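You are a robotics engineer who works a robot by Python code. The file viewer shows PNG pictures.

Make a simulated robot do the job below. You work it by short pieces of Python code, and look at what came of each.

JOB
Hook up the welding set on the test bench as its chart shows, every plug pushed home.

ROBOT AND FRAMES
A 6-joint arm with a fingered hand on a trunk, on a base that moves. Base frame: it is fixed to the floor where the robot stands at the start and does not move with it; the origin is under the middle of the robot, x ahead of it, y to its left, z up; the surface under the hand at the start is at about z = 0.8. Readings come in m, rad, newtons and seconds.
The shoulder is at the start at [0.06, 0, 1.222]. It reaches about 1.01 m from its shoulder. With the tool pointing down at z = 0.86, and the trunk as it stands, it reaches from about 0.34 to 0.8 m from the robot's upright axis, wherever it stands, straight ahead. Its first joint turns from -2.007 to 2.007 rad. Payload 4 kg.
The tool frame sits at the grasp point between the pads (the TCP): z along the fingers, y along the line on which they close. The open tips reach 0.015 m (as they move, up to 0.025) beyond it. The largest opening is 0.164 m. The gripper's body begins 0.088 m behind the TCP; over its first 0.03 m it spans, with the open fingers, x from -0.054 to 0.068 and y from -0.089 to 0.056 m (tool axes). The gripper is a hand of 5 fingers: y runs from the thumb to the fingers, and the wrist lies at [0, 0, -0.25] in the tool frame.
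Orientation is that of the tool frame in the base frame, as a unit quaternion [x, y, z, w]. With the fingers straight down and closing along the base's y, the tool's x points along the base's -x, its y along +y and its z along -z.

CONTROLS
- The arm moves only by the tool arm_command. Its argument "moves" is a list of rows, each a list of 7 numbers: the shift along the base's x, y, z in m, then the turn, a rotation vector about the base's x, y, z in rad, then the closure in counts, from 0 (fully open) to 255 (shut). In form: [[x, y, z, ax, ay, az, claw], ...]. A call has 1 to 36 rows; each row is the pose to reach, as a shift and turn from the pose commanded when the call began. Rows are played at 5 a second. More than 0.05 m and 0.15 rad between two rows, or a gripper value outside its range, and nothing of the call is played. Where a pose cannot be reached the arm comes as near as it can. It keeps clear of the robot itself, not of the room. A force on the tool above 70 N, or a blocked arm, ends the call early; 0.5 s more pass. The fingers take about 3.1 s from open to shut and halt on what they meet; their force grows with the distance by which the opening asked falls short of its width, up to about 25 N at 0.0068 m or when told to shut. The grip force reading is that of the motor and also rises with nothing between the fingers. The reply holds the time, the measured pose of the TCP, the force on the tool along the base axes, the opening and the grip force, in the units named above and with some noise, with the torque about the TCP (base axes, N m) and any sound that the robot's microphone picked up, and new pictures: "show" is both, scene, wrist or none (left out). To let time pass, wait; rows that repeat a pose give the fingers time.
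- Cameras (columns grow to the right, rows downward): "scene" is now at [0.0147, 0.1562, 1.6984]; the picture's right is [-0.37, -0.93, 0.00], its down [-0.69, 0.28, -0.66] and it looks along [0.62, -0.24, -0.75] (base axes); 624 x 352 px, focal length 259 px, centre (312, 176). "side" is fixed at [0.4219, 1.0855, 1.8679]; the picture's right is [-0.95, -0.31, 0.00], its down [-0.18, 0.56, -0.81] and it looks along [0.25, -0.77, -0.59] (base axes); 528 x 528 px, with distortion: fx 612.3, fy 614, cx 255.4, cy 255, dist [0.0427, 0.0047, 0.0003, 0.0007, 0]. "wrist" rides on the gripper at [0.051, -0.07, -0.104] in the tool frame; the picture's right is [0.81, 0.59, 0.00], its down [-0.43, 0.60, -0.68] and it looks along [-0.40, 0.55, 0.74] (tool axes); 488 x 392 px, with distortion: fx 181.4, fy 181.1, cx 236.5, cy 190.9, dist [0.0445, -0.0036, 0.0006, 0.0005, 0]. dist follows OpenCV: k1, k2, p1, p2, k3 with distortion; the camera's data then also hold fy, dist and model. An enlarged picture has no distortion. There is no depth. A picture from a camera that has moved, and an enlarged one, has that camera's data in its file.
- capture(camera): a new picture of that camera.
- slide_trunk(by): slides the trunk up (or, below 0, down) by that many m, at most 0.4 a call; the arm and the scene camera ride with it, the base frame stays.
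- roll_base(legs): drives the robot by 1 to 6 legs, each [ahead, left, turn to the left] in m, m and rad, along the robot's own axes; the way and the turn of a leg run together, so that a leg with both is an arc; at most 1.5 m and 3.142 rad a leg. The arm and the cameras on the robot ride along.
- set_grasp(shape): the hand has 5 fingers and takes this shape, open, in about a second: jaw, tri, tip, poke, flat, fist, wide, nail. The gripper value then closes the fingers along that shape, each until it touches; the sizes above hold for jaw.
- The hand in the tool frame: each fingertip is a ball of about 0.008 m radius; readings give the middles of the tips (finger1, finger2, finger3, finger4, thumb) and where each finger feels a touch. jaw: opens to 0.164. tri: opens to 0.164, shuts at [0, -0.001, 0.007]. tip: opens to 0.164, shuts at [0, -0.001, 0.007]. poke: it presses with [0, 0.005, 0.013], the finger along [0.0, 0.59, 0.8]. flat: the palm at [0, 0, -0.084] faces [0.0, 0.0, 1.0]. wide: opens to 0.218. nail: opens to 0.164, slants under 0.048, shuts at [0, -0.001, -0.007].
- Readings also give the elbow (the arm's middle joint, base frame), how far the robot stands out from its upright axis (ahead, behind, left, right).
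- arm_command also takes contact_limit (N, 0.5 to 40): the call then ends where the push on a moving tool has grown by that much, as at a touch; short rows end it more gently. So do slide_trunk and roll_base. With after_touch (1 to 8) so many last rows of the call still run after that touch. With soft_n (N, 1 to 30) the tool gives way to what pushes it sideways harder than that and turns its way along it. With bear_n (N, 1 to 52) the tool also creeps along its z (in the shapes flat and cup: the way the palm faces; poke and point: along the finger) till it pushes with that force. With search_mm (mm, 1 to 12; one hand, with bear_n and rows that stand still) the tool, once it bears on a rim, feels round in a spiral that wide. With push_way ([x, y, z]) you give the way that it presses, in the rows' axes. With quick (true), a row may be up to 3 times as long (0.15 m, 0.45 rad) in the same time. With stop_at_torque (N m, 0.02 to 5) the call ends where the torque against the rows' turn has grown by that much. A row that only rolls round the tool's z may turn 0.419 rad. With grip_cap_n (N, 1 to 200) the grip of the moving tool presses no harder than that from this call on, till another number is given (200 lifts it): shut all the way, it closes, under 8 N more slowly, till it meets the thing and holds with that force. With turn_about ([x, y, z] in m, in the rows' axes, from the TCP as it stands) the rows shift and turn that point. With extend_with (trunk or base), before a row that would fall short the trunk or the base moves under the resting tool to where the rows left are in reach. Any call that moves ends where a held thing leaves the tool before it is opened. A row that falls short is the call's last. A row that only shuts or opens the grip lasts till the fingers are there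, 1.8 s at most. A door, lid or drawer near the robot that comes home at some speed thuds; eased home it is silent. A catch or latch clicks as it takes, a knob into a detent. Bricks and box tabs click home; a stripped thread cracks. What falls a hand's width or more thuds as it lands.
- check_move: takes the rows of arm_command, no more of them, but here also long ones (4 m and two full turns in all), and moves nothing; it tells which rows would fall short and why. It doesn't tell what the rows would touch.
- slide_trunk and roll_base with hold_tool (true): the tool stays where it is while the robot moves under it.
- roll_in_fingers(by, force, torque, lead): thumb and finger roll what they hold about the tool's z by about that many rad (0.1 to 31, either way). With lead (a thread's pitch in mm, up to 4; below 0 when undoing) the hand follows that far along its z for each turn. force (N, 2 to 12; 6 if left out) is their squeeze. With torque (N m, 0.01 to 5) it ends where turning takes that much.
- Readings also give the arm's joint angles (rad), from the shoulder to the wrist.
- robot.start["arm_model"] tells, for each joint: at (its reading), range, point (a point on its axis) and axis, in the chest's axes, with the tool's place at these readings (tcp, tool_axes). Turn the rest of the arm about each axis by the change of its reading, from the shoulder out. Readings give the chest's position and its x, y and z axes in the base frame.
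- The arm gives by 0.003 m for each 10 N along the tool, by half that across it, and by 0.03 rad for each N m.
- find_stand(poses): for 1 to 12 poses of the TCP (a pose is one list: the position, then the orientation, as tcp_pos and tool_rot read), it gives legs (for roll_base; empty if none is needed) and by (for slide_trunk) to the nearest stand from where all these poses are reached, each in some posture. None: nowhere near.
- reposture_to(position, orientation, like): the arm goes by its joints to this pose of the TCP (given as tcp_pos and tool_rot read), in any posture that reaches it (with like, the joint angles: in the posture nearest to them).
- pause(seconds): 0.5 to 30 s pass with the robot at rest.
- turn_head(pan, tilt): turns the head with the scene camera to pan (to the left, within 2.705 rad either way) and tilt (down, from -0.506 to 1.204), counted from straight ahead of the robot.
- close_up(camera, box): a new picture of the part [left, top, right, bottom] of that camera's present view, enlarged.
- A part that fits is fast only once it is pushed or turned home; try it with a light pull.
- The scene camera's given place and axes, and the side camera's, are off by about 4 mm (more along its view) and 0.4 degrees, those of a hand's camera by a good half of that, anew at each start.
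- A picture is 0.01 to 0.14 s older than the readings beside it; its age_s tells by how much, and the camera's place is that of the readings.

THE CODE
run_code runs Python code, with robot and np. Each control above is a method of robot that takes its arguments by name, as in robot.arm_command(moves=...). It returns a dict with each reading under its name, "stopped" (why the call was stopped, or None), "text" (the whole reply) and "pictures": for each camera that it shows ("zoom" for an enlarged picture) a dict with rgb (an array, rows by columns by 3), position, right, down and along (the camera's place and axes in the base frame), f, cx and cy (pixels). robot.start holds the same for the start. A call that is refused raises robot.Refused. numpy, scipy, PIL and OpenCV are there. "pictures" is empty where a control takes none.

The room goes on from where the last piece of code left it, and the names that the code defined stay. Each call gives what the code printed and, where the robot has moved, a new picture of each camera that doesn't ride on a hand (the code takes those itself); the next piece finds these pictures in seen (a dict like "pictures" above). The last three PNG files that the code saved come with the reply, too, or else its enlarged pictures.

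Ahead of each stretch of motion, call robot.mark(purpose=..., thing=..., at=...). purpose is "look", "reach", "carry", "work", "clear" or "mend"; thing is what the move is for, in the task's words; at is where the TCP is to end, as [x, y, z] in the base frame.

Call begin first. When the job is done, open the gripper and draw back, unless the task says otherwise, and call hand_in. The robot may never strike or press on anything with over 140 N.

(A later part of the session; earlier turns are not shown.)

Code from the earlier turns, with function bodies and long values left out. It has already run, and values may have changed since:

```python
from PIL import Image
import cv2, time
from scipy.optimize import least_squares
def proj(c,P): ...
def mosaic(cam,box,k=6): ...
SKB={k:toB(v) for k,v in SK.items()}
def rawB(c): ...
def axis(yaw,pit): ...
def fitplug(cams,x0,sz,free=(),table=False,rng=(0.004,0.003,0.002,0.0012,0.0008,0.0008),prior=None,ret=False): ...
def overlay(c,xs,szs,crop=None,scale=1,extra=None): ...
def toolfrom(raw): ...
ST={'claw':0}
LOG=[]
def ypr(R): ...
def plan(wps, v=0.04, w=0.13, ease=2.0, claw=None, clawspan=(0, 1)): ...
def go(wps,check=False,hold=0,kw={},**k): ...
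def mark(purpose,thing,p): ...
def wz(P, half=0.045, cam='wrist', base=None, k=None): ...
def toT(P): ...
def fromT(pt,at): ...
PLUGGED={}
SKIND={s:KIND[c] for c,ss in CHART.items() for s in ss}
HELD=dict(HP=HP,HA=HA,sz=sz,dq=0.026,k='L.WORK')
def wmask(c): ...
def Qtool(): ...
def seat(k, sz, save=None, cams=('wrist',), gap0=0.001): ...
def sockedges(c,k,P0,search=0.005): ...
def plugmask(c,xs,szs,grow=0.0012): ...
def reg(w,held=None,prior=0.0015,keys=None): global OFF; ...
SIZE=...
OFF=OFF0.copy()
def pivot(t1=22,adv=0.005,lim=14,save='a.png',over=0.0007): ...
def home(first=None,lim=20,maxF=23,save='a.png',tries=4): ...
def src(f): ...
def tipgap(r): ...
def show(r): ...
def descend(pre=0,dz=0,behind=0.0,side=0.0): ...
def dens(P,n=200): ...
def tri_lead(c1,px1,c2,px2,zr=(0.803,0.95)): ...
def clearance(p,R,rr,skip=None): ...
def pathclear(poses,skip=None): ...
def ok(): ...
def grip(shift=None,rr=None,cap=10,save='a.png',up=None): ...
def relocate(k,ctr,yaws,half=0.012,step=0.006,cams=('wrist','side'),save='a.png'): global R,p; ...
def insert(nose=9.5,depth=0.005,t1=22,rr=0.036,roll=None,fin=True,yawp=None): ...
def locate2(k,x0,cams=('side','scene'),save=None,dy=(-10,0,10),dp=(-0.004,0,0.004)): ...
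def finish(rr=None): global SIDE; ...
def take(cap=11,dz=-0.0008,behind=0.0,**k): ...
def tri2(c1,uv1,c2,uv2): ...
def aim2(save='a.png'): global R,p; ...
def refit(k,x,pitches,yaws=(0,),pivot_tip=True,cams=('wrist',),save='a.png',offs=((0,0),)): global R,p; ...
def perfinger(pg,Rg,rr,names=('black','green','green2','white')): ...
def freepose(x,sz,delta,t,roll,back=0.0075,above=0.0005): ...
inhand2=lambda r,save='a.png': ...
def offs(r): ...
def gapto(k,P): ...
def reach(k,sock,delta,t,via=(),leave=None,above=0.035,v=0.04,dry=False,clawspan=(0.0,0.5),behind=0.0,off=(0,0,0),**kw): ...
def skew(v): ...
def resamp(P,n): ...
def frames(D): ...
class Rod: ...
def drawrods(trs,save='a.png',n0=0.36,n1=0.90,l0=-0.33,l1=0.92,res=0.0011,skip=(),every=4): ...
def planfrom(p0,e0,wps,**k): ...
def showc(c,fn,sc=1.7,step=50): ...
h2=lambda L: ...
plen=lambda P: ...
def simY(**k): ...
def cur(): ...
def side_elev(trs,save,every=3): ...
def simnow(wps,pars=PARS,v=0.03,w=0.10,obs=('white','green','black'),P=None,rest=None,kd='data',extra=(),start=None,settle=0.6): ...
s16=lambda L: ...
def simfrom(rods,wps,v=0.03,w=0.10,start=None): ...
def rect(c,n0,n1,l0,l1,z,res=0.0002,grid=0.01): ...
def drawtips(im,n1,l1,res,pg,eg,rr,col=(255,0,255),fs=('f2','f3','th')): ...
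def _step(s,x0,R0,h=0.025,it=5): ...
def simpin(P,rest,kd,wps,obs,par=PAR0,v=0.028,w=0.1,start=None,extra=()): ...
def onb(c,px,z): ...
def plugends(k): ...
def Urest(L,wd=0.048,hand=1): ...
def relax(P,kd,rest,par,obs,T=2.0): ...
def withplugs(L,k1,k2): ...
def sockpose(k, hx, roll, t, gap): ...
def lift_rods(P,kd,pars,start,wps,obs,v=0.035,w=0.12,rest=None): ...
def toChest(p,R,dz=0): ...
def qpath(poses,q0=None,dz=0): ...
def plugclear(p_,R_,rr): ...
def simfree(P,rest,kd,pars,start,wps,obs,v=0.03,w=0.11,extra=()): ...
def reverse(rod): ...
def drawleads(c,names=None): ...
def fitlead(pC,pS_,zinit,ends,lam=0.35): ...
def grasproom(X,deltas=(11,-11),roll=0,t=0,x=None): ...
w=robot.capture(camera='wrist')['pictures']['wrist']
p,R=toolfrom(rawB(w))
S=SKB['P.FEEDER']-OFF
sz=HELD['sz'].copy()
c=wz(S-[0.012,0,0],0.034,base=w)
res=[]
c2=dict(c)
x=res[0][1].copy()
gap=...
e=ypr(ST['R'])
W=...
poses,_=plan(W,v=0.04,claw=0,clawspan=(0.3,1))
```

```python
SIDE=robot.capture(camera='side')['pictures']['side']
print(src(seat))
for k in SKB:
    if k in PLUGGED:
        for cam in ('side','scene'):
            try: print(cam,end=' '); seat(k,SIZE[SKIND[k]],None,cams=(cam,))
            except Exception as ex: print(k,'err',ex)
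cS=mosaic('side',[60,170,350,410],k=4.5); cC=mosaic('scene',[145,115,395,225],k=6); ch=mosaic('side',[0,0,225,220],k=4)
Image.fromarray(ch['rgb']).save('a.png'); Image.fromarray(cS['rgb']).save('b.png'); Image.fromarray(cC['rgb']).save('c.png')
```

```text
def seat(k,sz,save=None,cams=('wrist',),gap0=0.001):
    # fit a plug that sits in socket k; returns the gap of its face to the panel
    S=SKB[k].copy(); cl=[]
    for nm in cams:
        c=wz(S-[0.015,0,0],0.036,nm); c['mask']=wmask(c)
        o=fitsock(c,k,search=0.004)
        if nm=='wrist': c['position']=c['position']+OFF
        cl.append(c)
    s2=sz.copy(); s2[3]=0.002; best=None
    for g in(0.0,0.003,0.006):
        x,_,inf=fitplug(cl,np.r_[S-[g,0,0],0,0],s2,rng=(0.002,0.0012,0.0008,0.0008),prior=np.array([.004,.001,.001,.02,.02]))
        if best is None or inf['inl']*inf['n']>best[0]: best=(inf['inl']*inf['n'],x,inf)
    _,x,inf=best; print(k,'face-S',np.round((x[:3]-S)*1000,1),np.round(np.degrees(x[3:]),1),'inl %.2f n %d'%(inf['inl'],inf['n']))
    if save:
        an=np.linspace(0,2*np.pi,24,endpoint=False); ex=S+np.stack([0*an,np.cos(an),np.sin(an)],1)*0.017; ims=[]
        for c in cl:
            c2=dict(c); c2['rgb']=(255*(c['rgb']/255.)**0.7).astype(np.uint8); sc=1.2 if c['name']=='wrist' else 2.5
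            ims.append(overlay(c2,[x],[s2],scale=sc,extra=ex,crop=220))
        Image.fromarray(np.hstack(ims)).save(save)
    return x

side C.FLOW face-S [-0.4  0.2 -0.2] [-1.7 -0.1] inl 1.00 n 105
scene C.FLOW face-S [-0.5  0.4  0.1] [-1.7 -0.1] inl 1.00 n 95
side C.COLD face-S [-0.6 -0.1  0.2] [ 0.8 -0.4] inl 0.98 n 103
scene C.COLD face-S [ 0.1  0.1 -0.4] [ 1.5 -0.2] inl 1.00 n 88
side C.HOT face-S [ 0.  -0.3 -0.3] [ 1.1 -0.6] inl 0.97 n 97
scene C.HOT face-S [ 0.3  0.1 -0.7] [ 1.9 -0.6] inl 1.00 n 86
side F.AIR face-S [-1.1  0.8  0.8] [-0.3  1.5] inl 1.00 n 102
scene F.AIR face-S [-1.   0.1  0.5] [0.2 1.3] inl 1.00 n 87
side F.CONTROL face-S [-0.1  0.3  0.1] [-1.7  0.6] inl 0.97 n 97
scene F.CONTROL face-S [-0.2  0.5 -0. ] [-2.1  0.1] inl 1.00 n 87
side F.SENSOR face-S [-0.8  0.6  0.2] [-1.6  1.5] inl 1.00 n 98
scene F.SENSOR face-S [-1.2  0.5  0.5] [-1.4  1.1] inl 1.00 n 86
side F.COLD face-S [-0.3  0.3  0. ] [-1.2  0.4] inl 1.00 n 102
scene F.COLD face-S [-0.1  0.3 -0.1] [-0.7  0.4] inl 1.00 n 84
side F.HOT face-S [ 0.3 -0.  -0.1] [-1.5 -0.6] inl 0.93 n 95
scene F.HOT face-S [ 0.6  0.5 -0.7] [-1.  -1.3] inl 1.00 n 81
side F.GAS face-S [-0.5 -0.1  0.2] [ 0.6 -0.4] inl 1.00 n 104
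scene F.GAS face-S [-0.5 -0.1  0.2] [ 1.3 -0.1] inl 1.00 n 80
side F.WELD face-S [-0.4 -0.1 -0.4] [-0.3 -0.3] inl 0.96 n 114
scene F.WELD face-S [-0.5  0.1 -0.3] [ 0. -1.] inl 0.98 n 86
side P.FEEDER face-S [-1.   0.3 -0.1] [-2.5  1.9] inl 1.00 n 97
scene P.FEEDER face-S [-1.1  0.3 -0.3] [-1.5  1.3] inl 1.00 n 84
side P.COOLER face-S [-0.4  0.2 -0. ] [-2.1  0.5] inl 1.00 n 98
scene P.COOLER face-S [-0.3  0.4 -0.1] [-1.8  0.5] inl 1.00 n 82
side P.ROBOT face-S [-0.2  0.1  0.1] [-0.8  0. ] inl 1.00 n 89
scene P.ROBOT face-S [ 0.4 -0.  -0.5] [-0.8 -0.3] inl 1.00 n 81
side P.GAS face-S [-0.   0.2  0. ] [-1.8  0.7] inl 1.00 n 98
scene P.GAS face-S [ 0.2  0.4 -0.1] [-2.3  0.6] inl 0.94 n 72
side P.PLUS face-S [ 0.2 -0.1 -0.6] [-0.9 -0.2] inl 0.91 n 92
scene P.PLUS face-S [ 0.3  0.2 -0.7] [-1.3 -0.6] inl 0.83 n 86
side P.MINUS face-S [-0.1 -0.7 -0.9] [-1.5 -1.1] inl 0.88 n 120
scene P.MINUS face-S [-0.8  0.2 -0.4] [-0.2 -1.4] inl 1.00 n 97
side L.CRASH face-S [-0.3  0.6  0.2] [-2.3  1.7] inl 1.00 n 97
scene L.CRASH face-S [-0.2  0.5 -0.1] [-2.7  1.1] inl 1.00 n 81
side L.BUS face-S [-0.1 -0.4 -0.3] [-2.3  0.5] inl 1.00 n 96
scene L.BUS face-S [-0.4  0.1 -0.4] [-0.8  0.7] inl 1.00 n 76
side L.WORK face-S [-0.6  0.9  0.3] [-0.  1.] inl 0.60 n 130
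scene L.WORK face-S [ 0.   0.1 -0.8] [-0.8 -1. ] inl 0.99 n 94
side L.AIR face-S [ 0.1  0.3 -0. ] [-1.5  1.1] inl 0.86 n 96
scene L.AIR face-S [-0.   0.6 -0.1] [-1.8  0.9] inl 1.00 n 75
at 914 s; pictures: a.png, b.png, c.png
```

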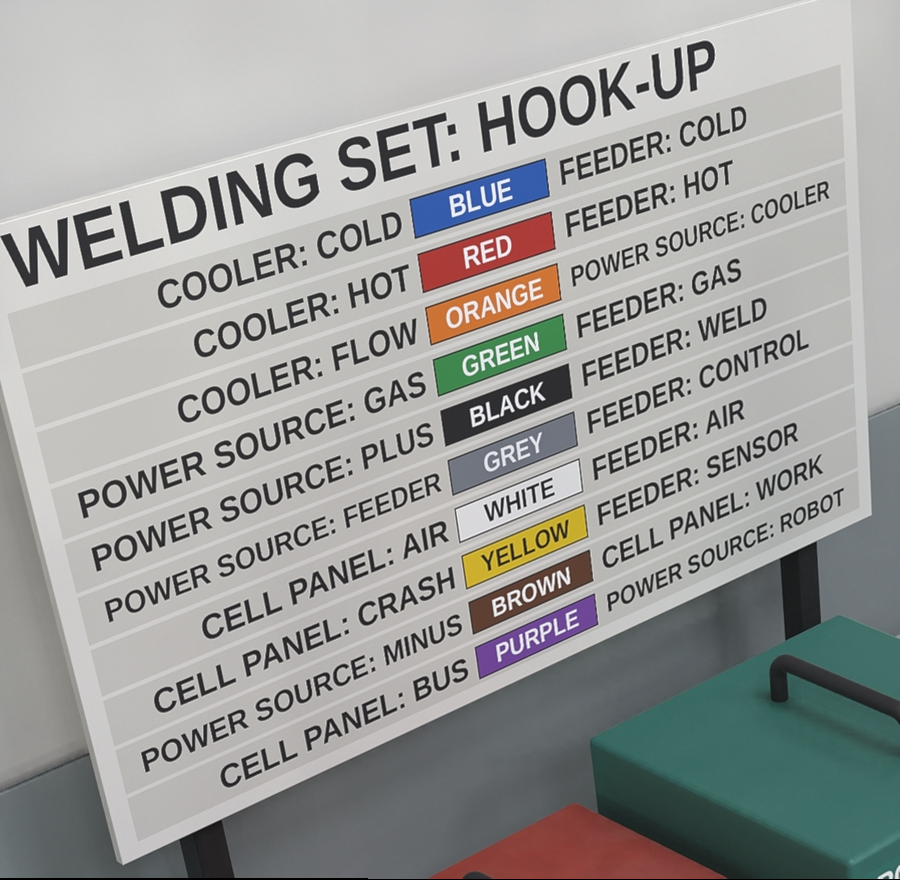

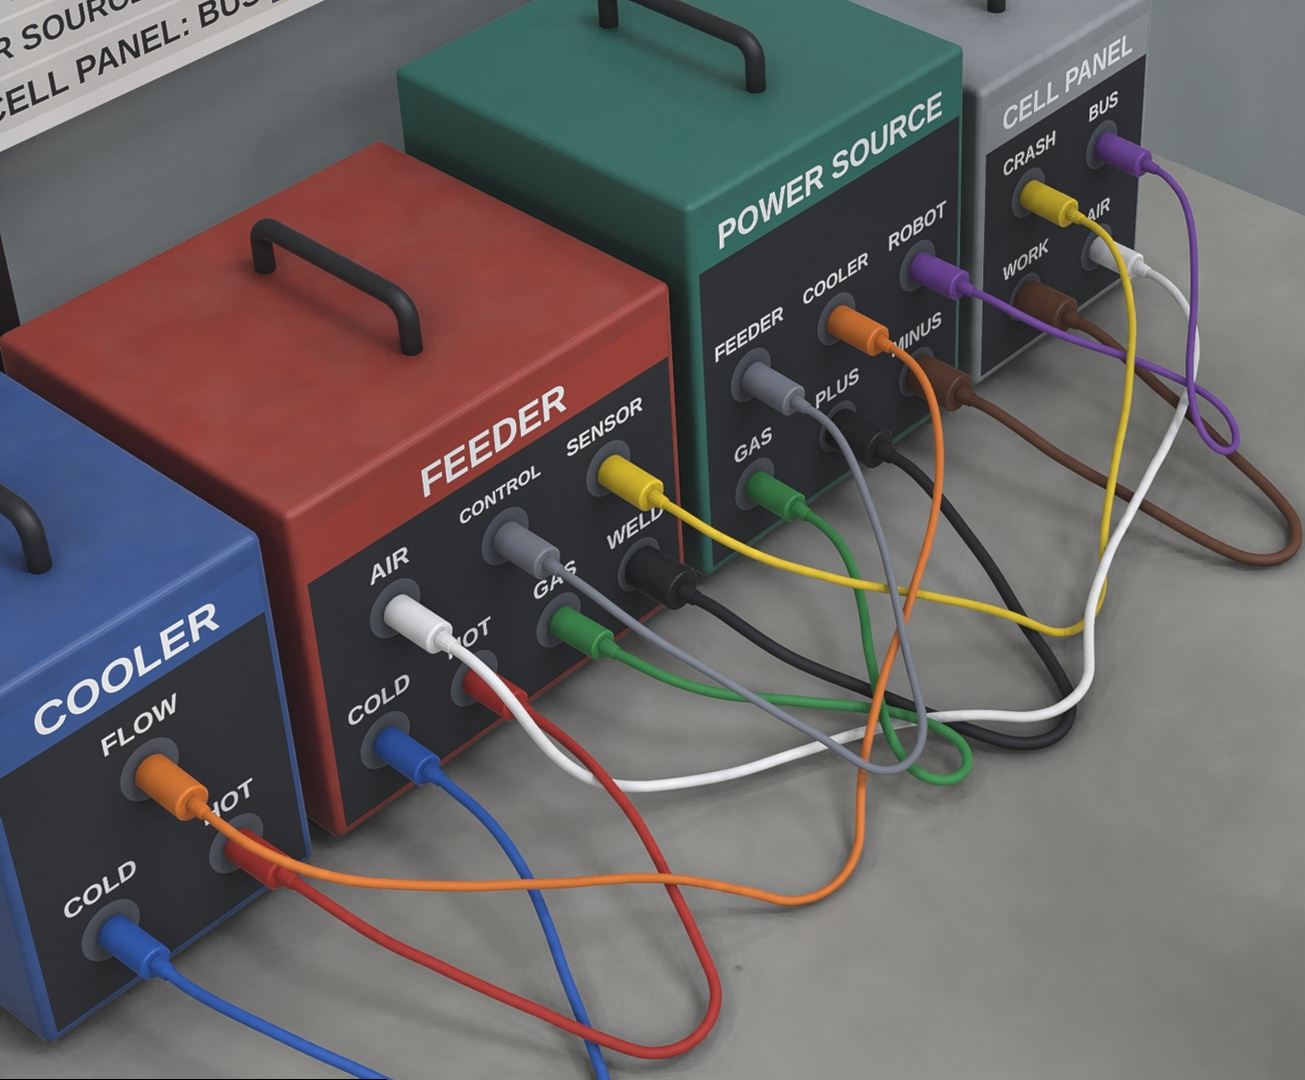

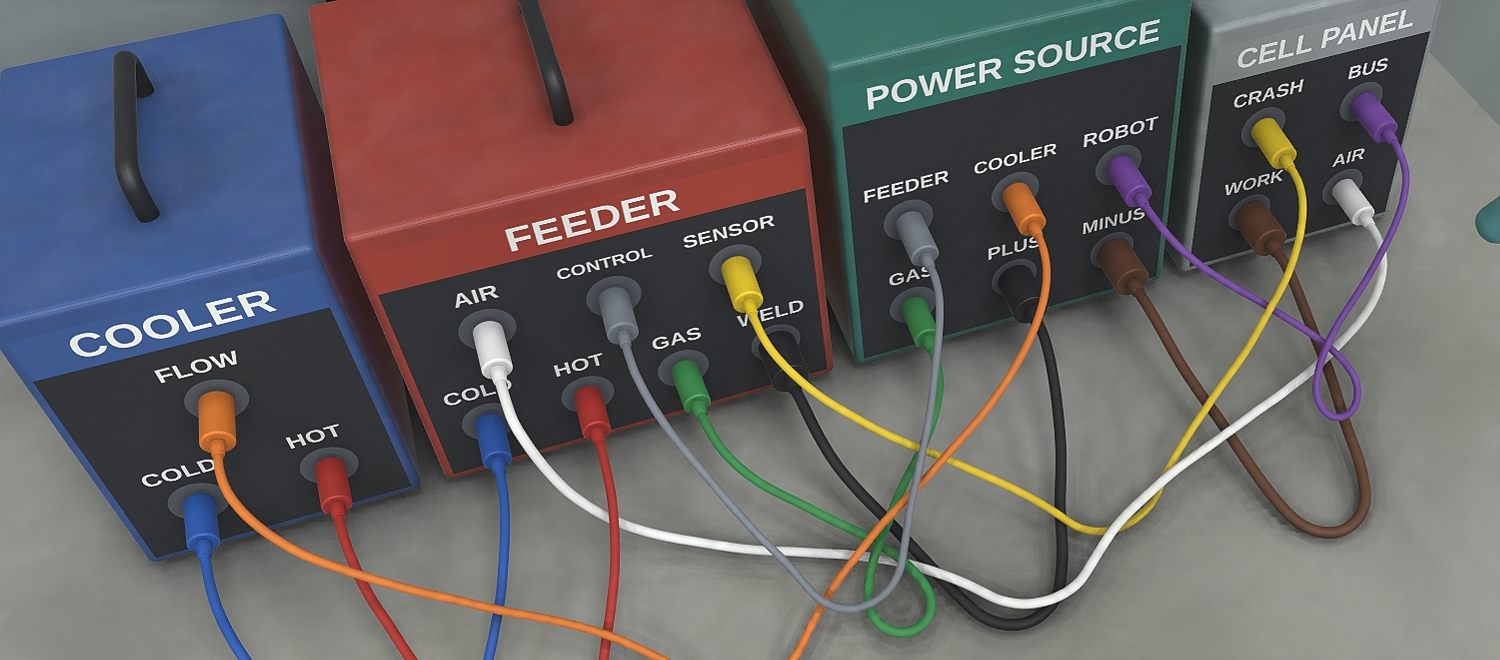

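```python
def seat2(k,rep=2,save=False):
    S=SKB[k].copy(); sz=SIZE[SKIND[k]].copy(); sz[3]=0.002; X=[]; offs_=[]
    for it in range(rep):
        cl=[]
        for nm in('side','scene'):
            c=wz(S-[0.015,0,0],0.036,nm); c['mask']=wmask(c)
            c['pmask']=plugmask(c,[np.r_[S,0,0]],[SIZE[SKIND[k]]*[1,1,1,0]]); o=sockedges(c,k,S,search=0.002); d=np.zeros(2)
            if o is not None:
                D,typ=o; D=D[typ==0]; P=c['position']+D
                if len(P)>12:
                    d=least_squares(lambda y:np.r_[(np.hypot(P[:,1]-S[1]-y[0],P[:,2]-S[2]-y[1])-0.01705)/0.0003,y/0.001],[0,0.],x_scale=0.001,loss='soft_l1').x
            c['position']=c['position']-np.r_[0,d]; offs_.append(d); cl.append(c)
        x,_,inf=fitplug(cl,np.r_[S-[0.0005,0,0],0,0],sz,rng=(0.002,0.0012,0.0008,0.0008),prior=np.array([.004,.0004,.0004,.04,.04])); X.append(x)
    x=np.mean(X,0); print('%-10s face-S %s yaw/pit %s inl %.2f ring off %s'%(k,np.round((x[:3]-S)*1000,2),np.round(np.degrees(x[3:]),1),inf['inl'],np.round(np.mean(np.array(offs_).reshape(rep,2,2),0).ravel()*1000,1)))
    return x,cl
RES={k:seat2(k) for k in SKB}
ims=[]
for k in ('F.AIR','F.CONTROL','F.SENSOR','P.FEEDER','P.COOLER'):
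    c=RES[k][1][0]; u=proj(c,SKB[k]-[0.012,0,0])[0].astype(int); a=c['rgb'][max(0,u[1]-70):u[1]+70,max(0,u[0]-75):u[0]+75]; a=(255*(a/255.)**0.7).astype(np.uint8); ims.append(cv2.resize(a,(300,280),interpolation=cv2.INTER_CUBIC))
Image.fromarray(np.hstack(ims)).save('a.png')
```

```text
C.FLOW     face-S [-0.53  0.27 -0.09] yaw/pit [-1.7 -0.1] inl 1.00 ring off [0.  0.1 0.2 0.2]
C.COLD     face-S [-0.28 -0.17 -0.08] yaw/pit [1.4 0.5] inl 0.99 ring off [0.1 0.1 0.2 0.1]
C.HOT      face-S [-0.12 -0.2  -0.08] yaw/pit [1.6 0.3] inl 0.98 ring off [0.  0.1 0.2 0.1]
F.AIR      face-S [-0.19  0.05 -0.27] yaw/pit [0.3 2.3] inl 1.00 ring off [0.2 0.3 0.1 0.2]
F.CONTROL  face-S [-0.45  0.26 -0.  ] yaw/pit [-2.3 -0.1] inl 0.98 ring off [0.1 0.2 0.1 0.2]
F.SENSOR   face-S [-0.45  0.15 -0.28] yaw/pit [-1.4  1.8] inl 1.00 ring off [0.2 0.3 0.2 0.2]
F.COLD     face-S [-0.02  0.06 -0.2 ] yaw/pit [-0.9  1. ] inl 1.00 ring off [0.1 0.1 0.2 0. ]
F.HOT      face-S [-0.12  0.17  0.16] yaw/pit [-1.5 -0.7] inl 0.94 ring off [0.1 0.2 0.2 0.1]
F.GAS      face-S [-0.32 -0.2  -0.01] yaw/pit [1.4 0.5] inl 1.00 ring off [0.1 0.2 0.1 0.1]
F.WELD     face-S [-0.32 -0.07 -0.41] yaw/pit [0.2 0. ] inl 0.95 ring off [0.  0.1 0.2 0.1]
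P.FEEDER   face-S [-0.51 -0.04 -0.41] yaw/pit [-1.2  3.2] inl 0.99 ring off [ 0.1  0.1  0.2 -0. ]
P.COOLER   face-S [-0.43  0.23  0.08] yaw/pit [-2.1  0.5] inl 1.00 ring off [ 0.  -0.1  0.2 -0. ]
P.ROBOT    face-S [-0.19 -0.05 -0.01] yaw/pit [-1.1 -0.4] inl 1.00 ring off [ 0.  -0.   0.2  0. ]
P.GAS      face-S [-0.16  0.13 -0.03] yaw/pit [-2.6 -0.3] inl 0.98 ring off [ 0.  -0.   0.3  0.1]
P.PLUS     face-S [-0.13 -0.02 -0.56] yaw/pit [-2. -1.] inl 0.88 ring off [0.1 0.1 0.3 0.1]
P.MINUS    face-S [-0.21 -0.34 -0.66] yaw/pit [-0.3 -0.2] inl 0.91 ring off [0.1 0.1 0.2 0. ]
L.CRASH    face-S [-0.25  0.24 -0.1 ] yaw/pit [-2.9  1.2] inl 1.00 ring off [0.1 0.1 0.3 0.1]
L.BUS      face-S [-0.16 -0.3  -0.46] yaw/pit [-0.3  1.9] inl 0.97 ring off [0.2 0.3 0.3 0.1]
L.WORK     face-S [ 0.19 -0.04 -0.57] yaw/pit [0.2 1.2] inl 0.73 ring off [-0.1  0.   0.2 -0.1]
L.AIR      face-S [-0.12  0.28 -0.18] yaw/pit [-2.4  0.4] inl 0.92 ring off [0.2 0.3 0.2 0.1]
at 914 s; pictures: a.png
```

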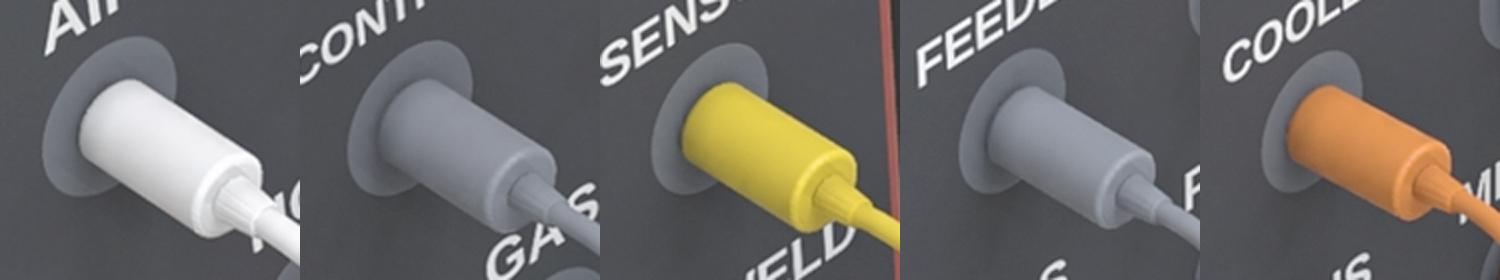

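Request:
hand_in()

```text
Handed in.
```

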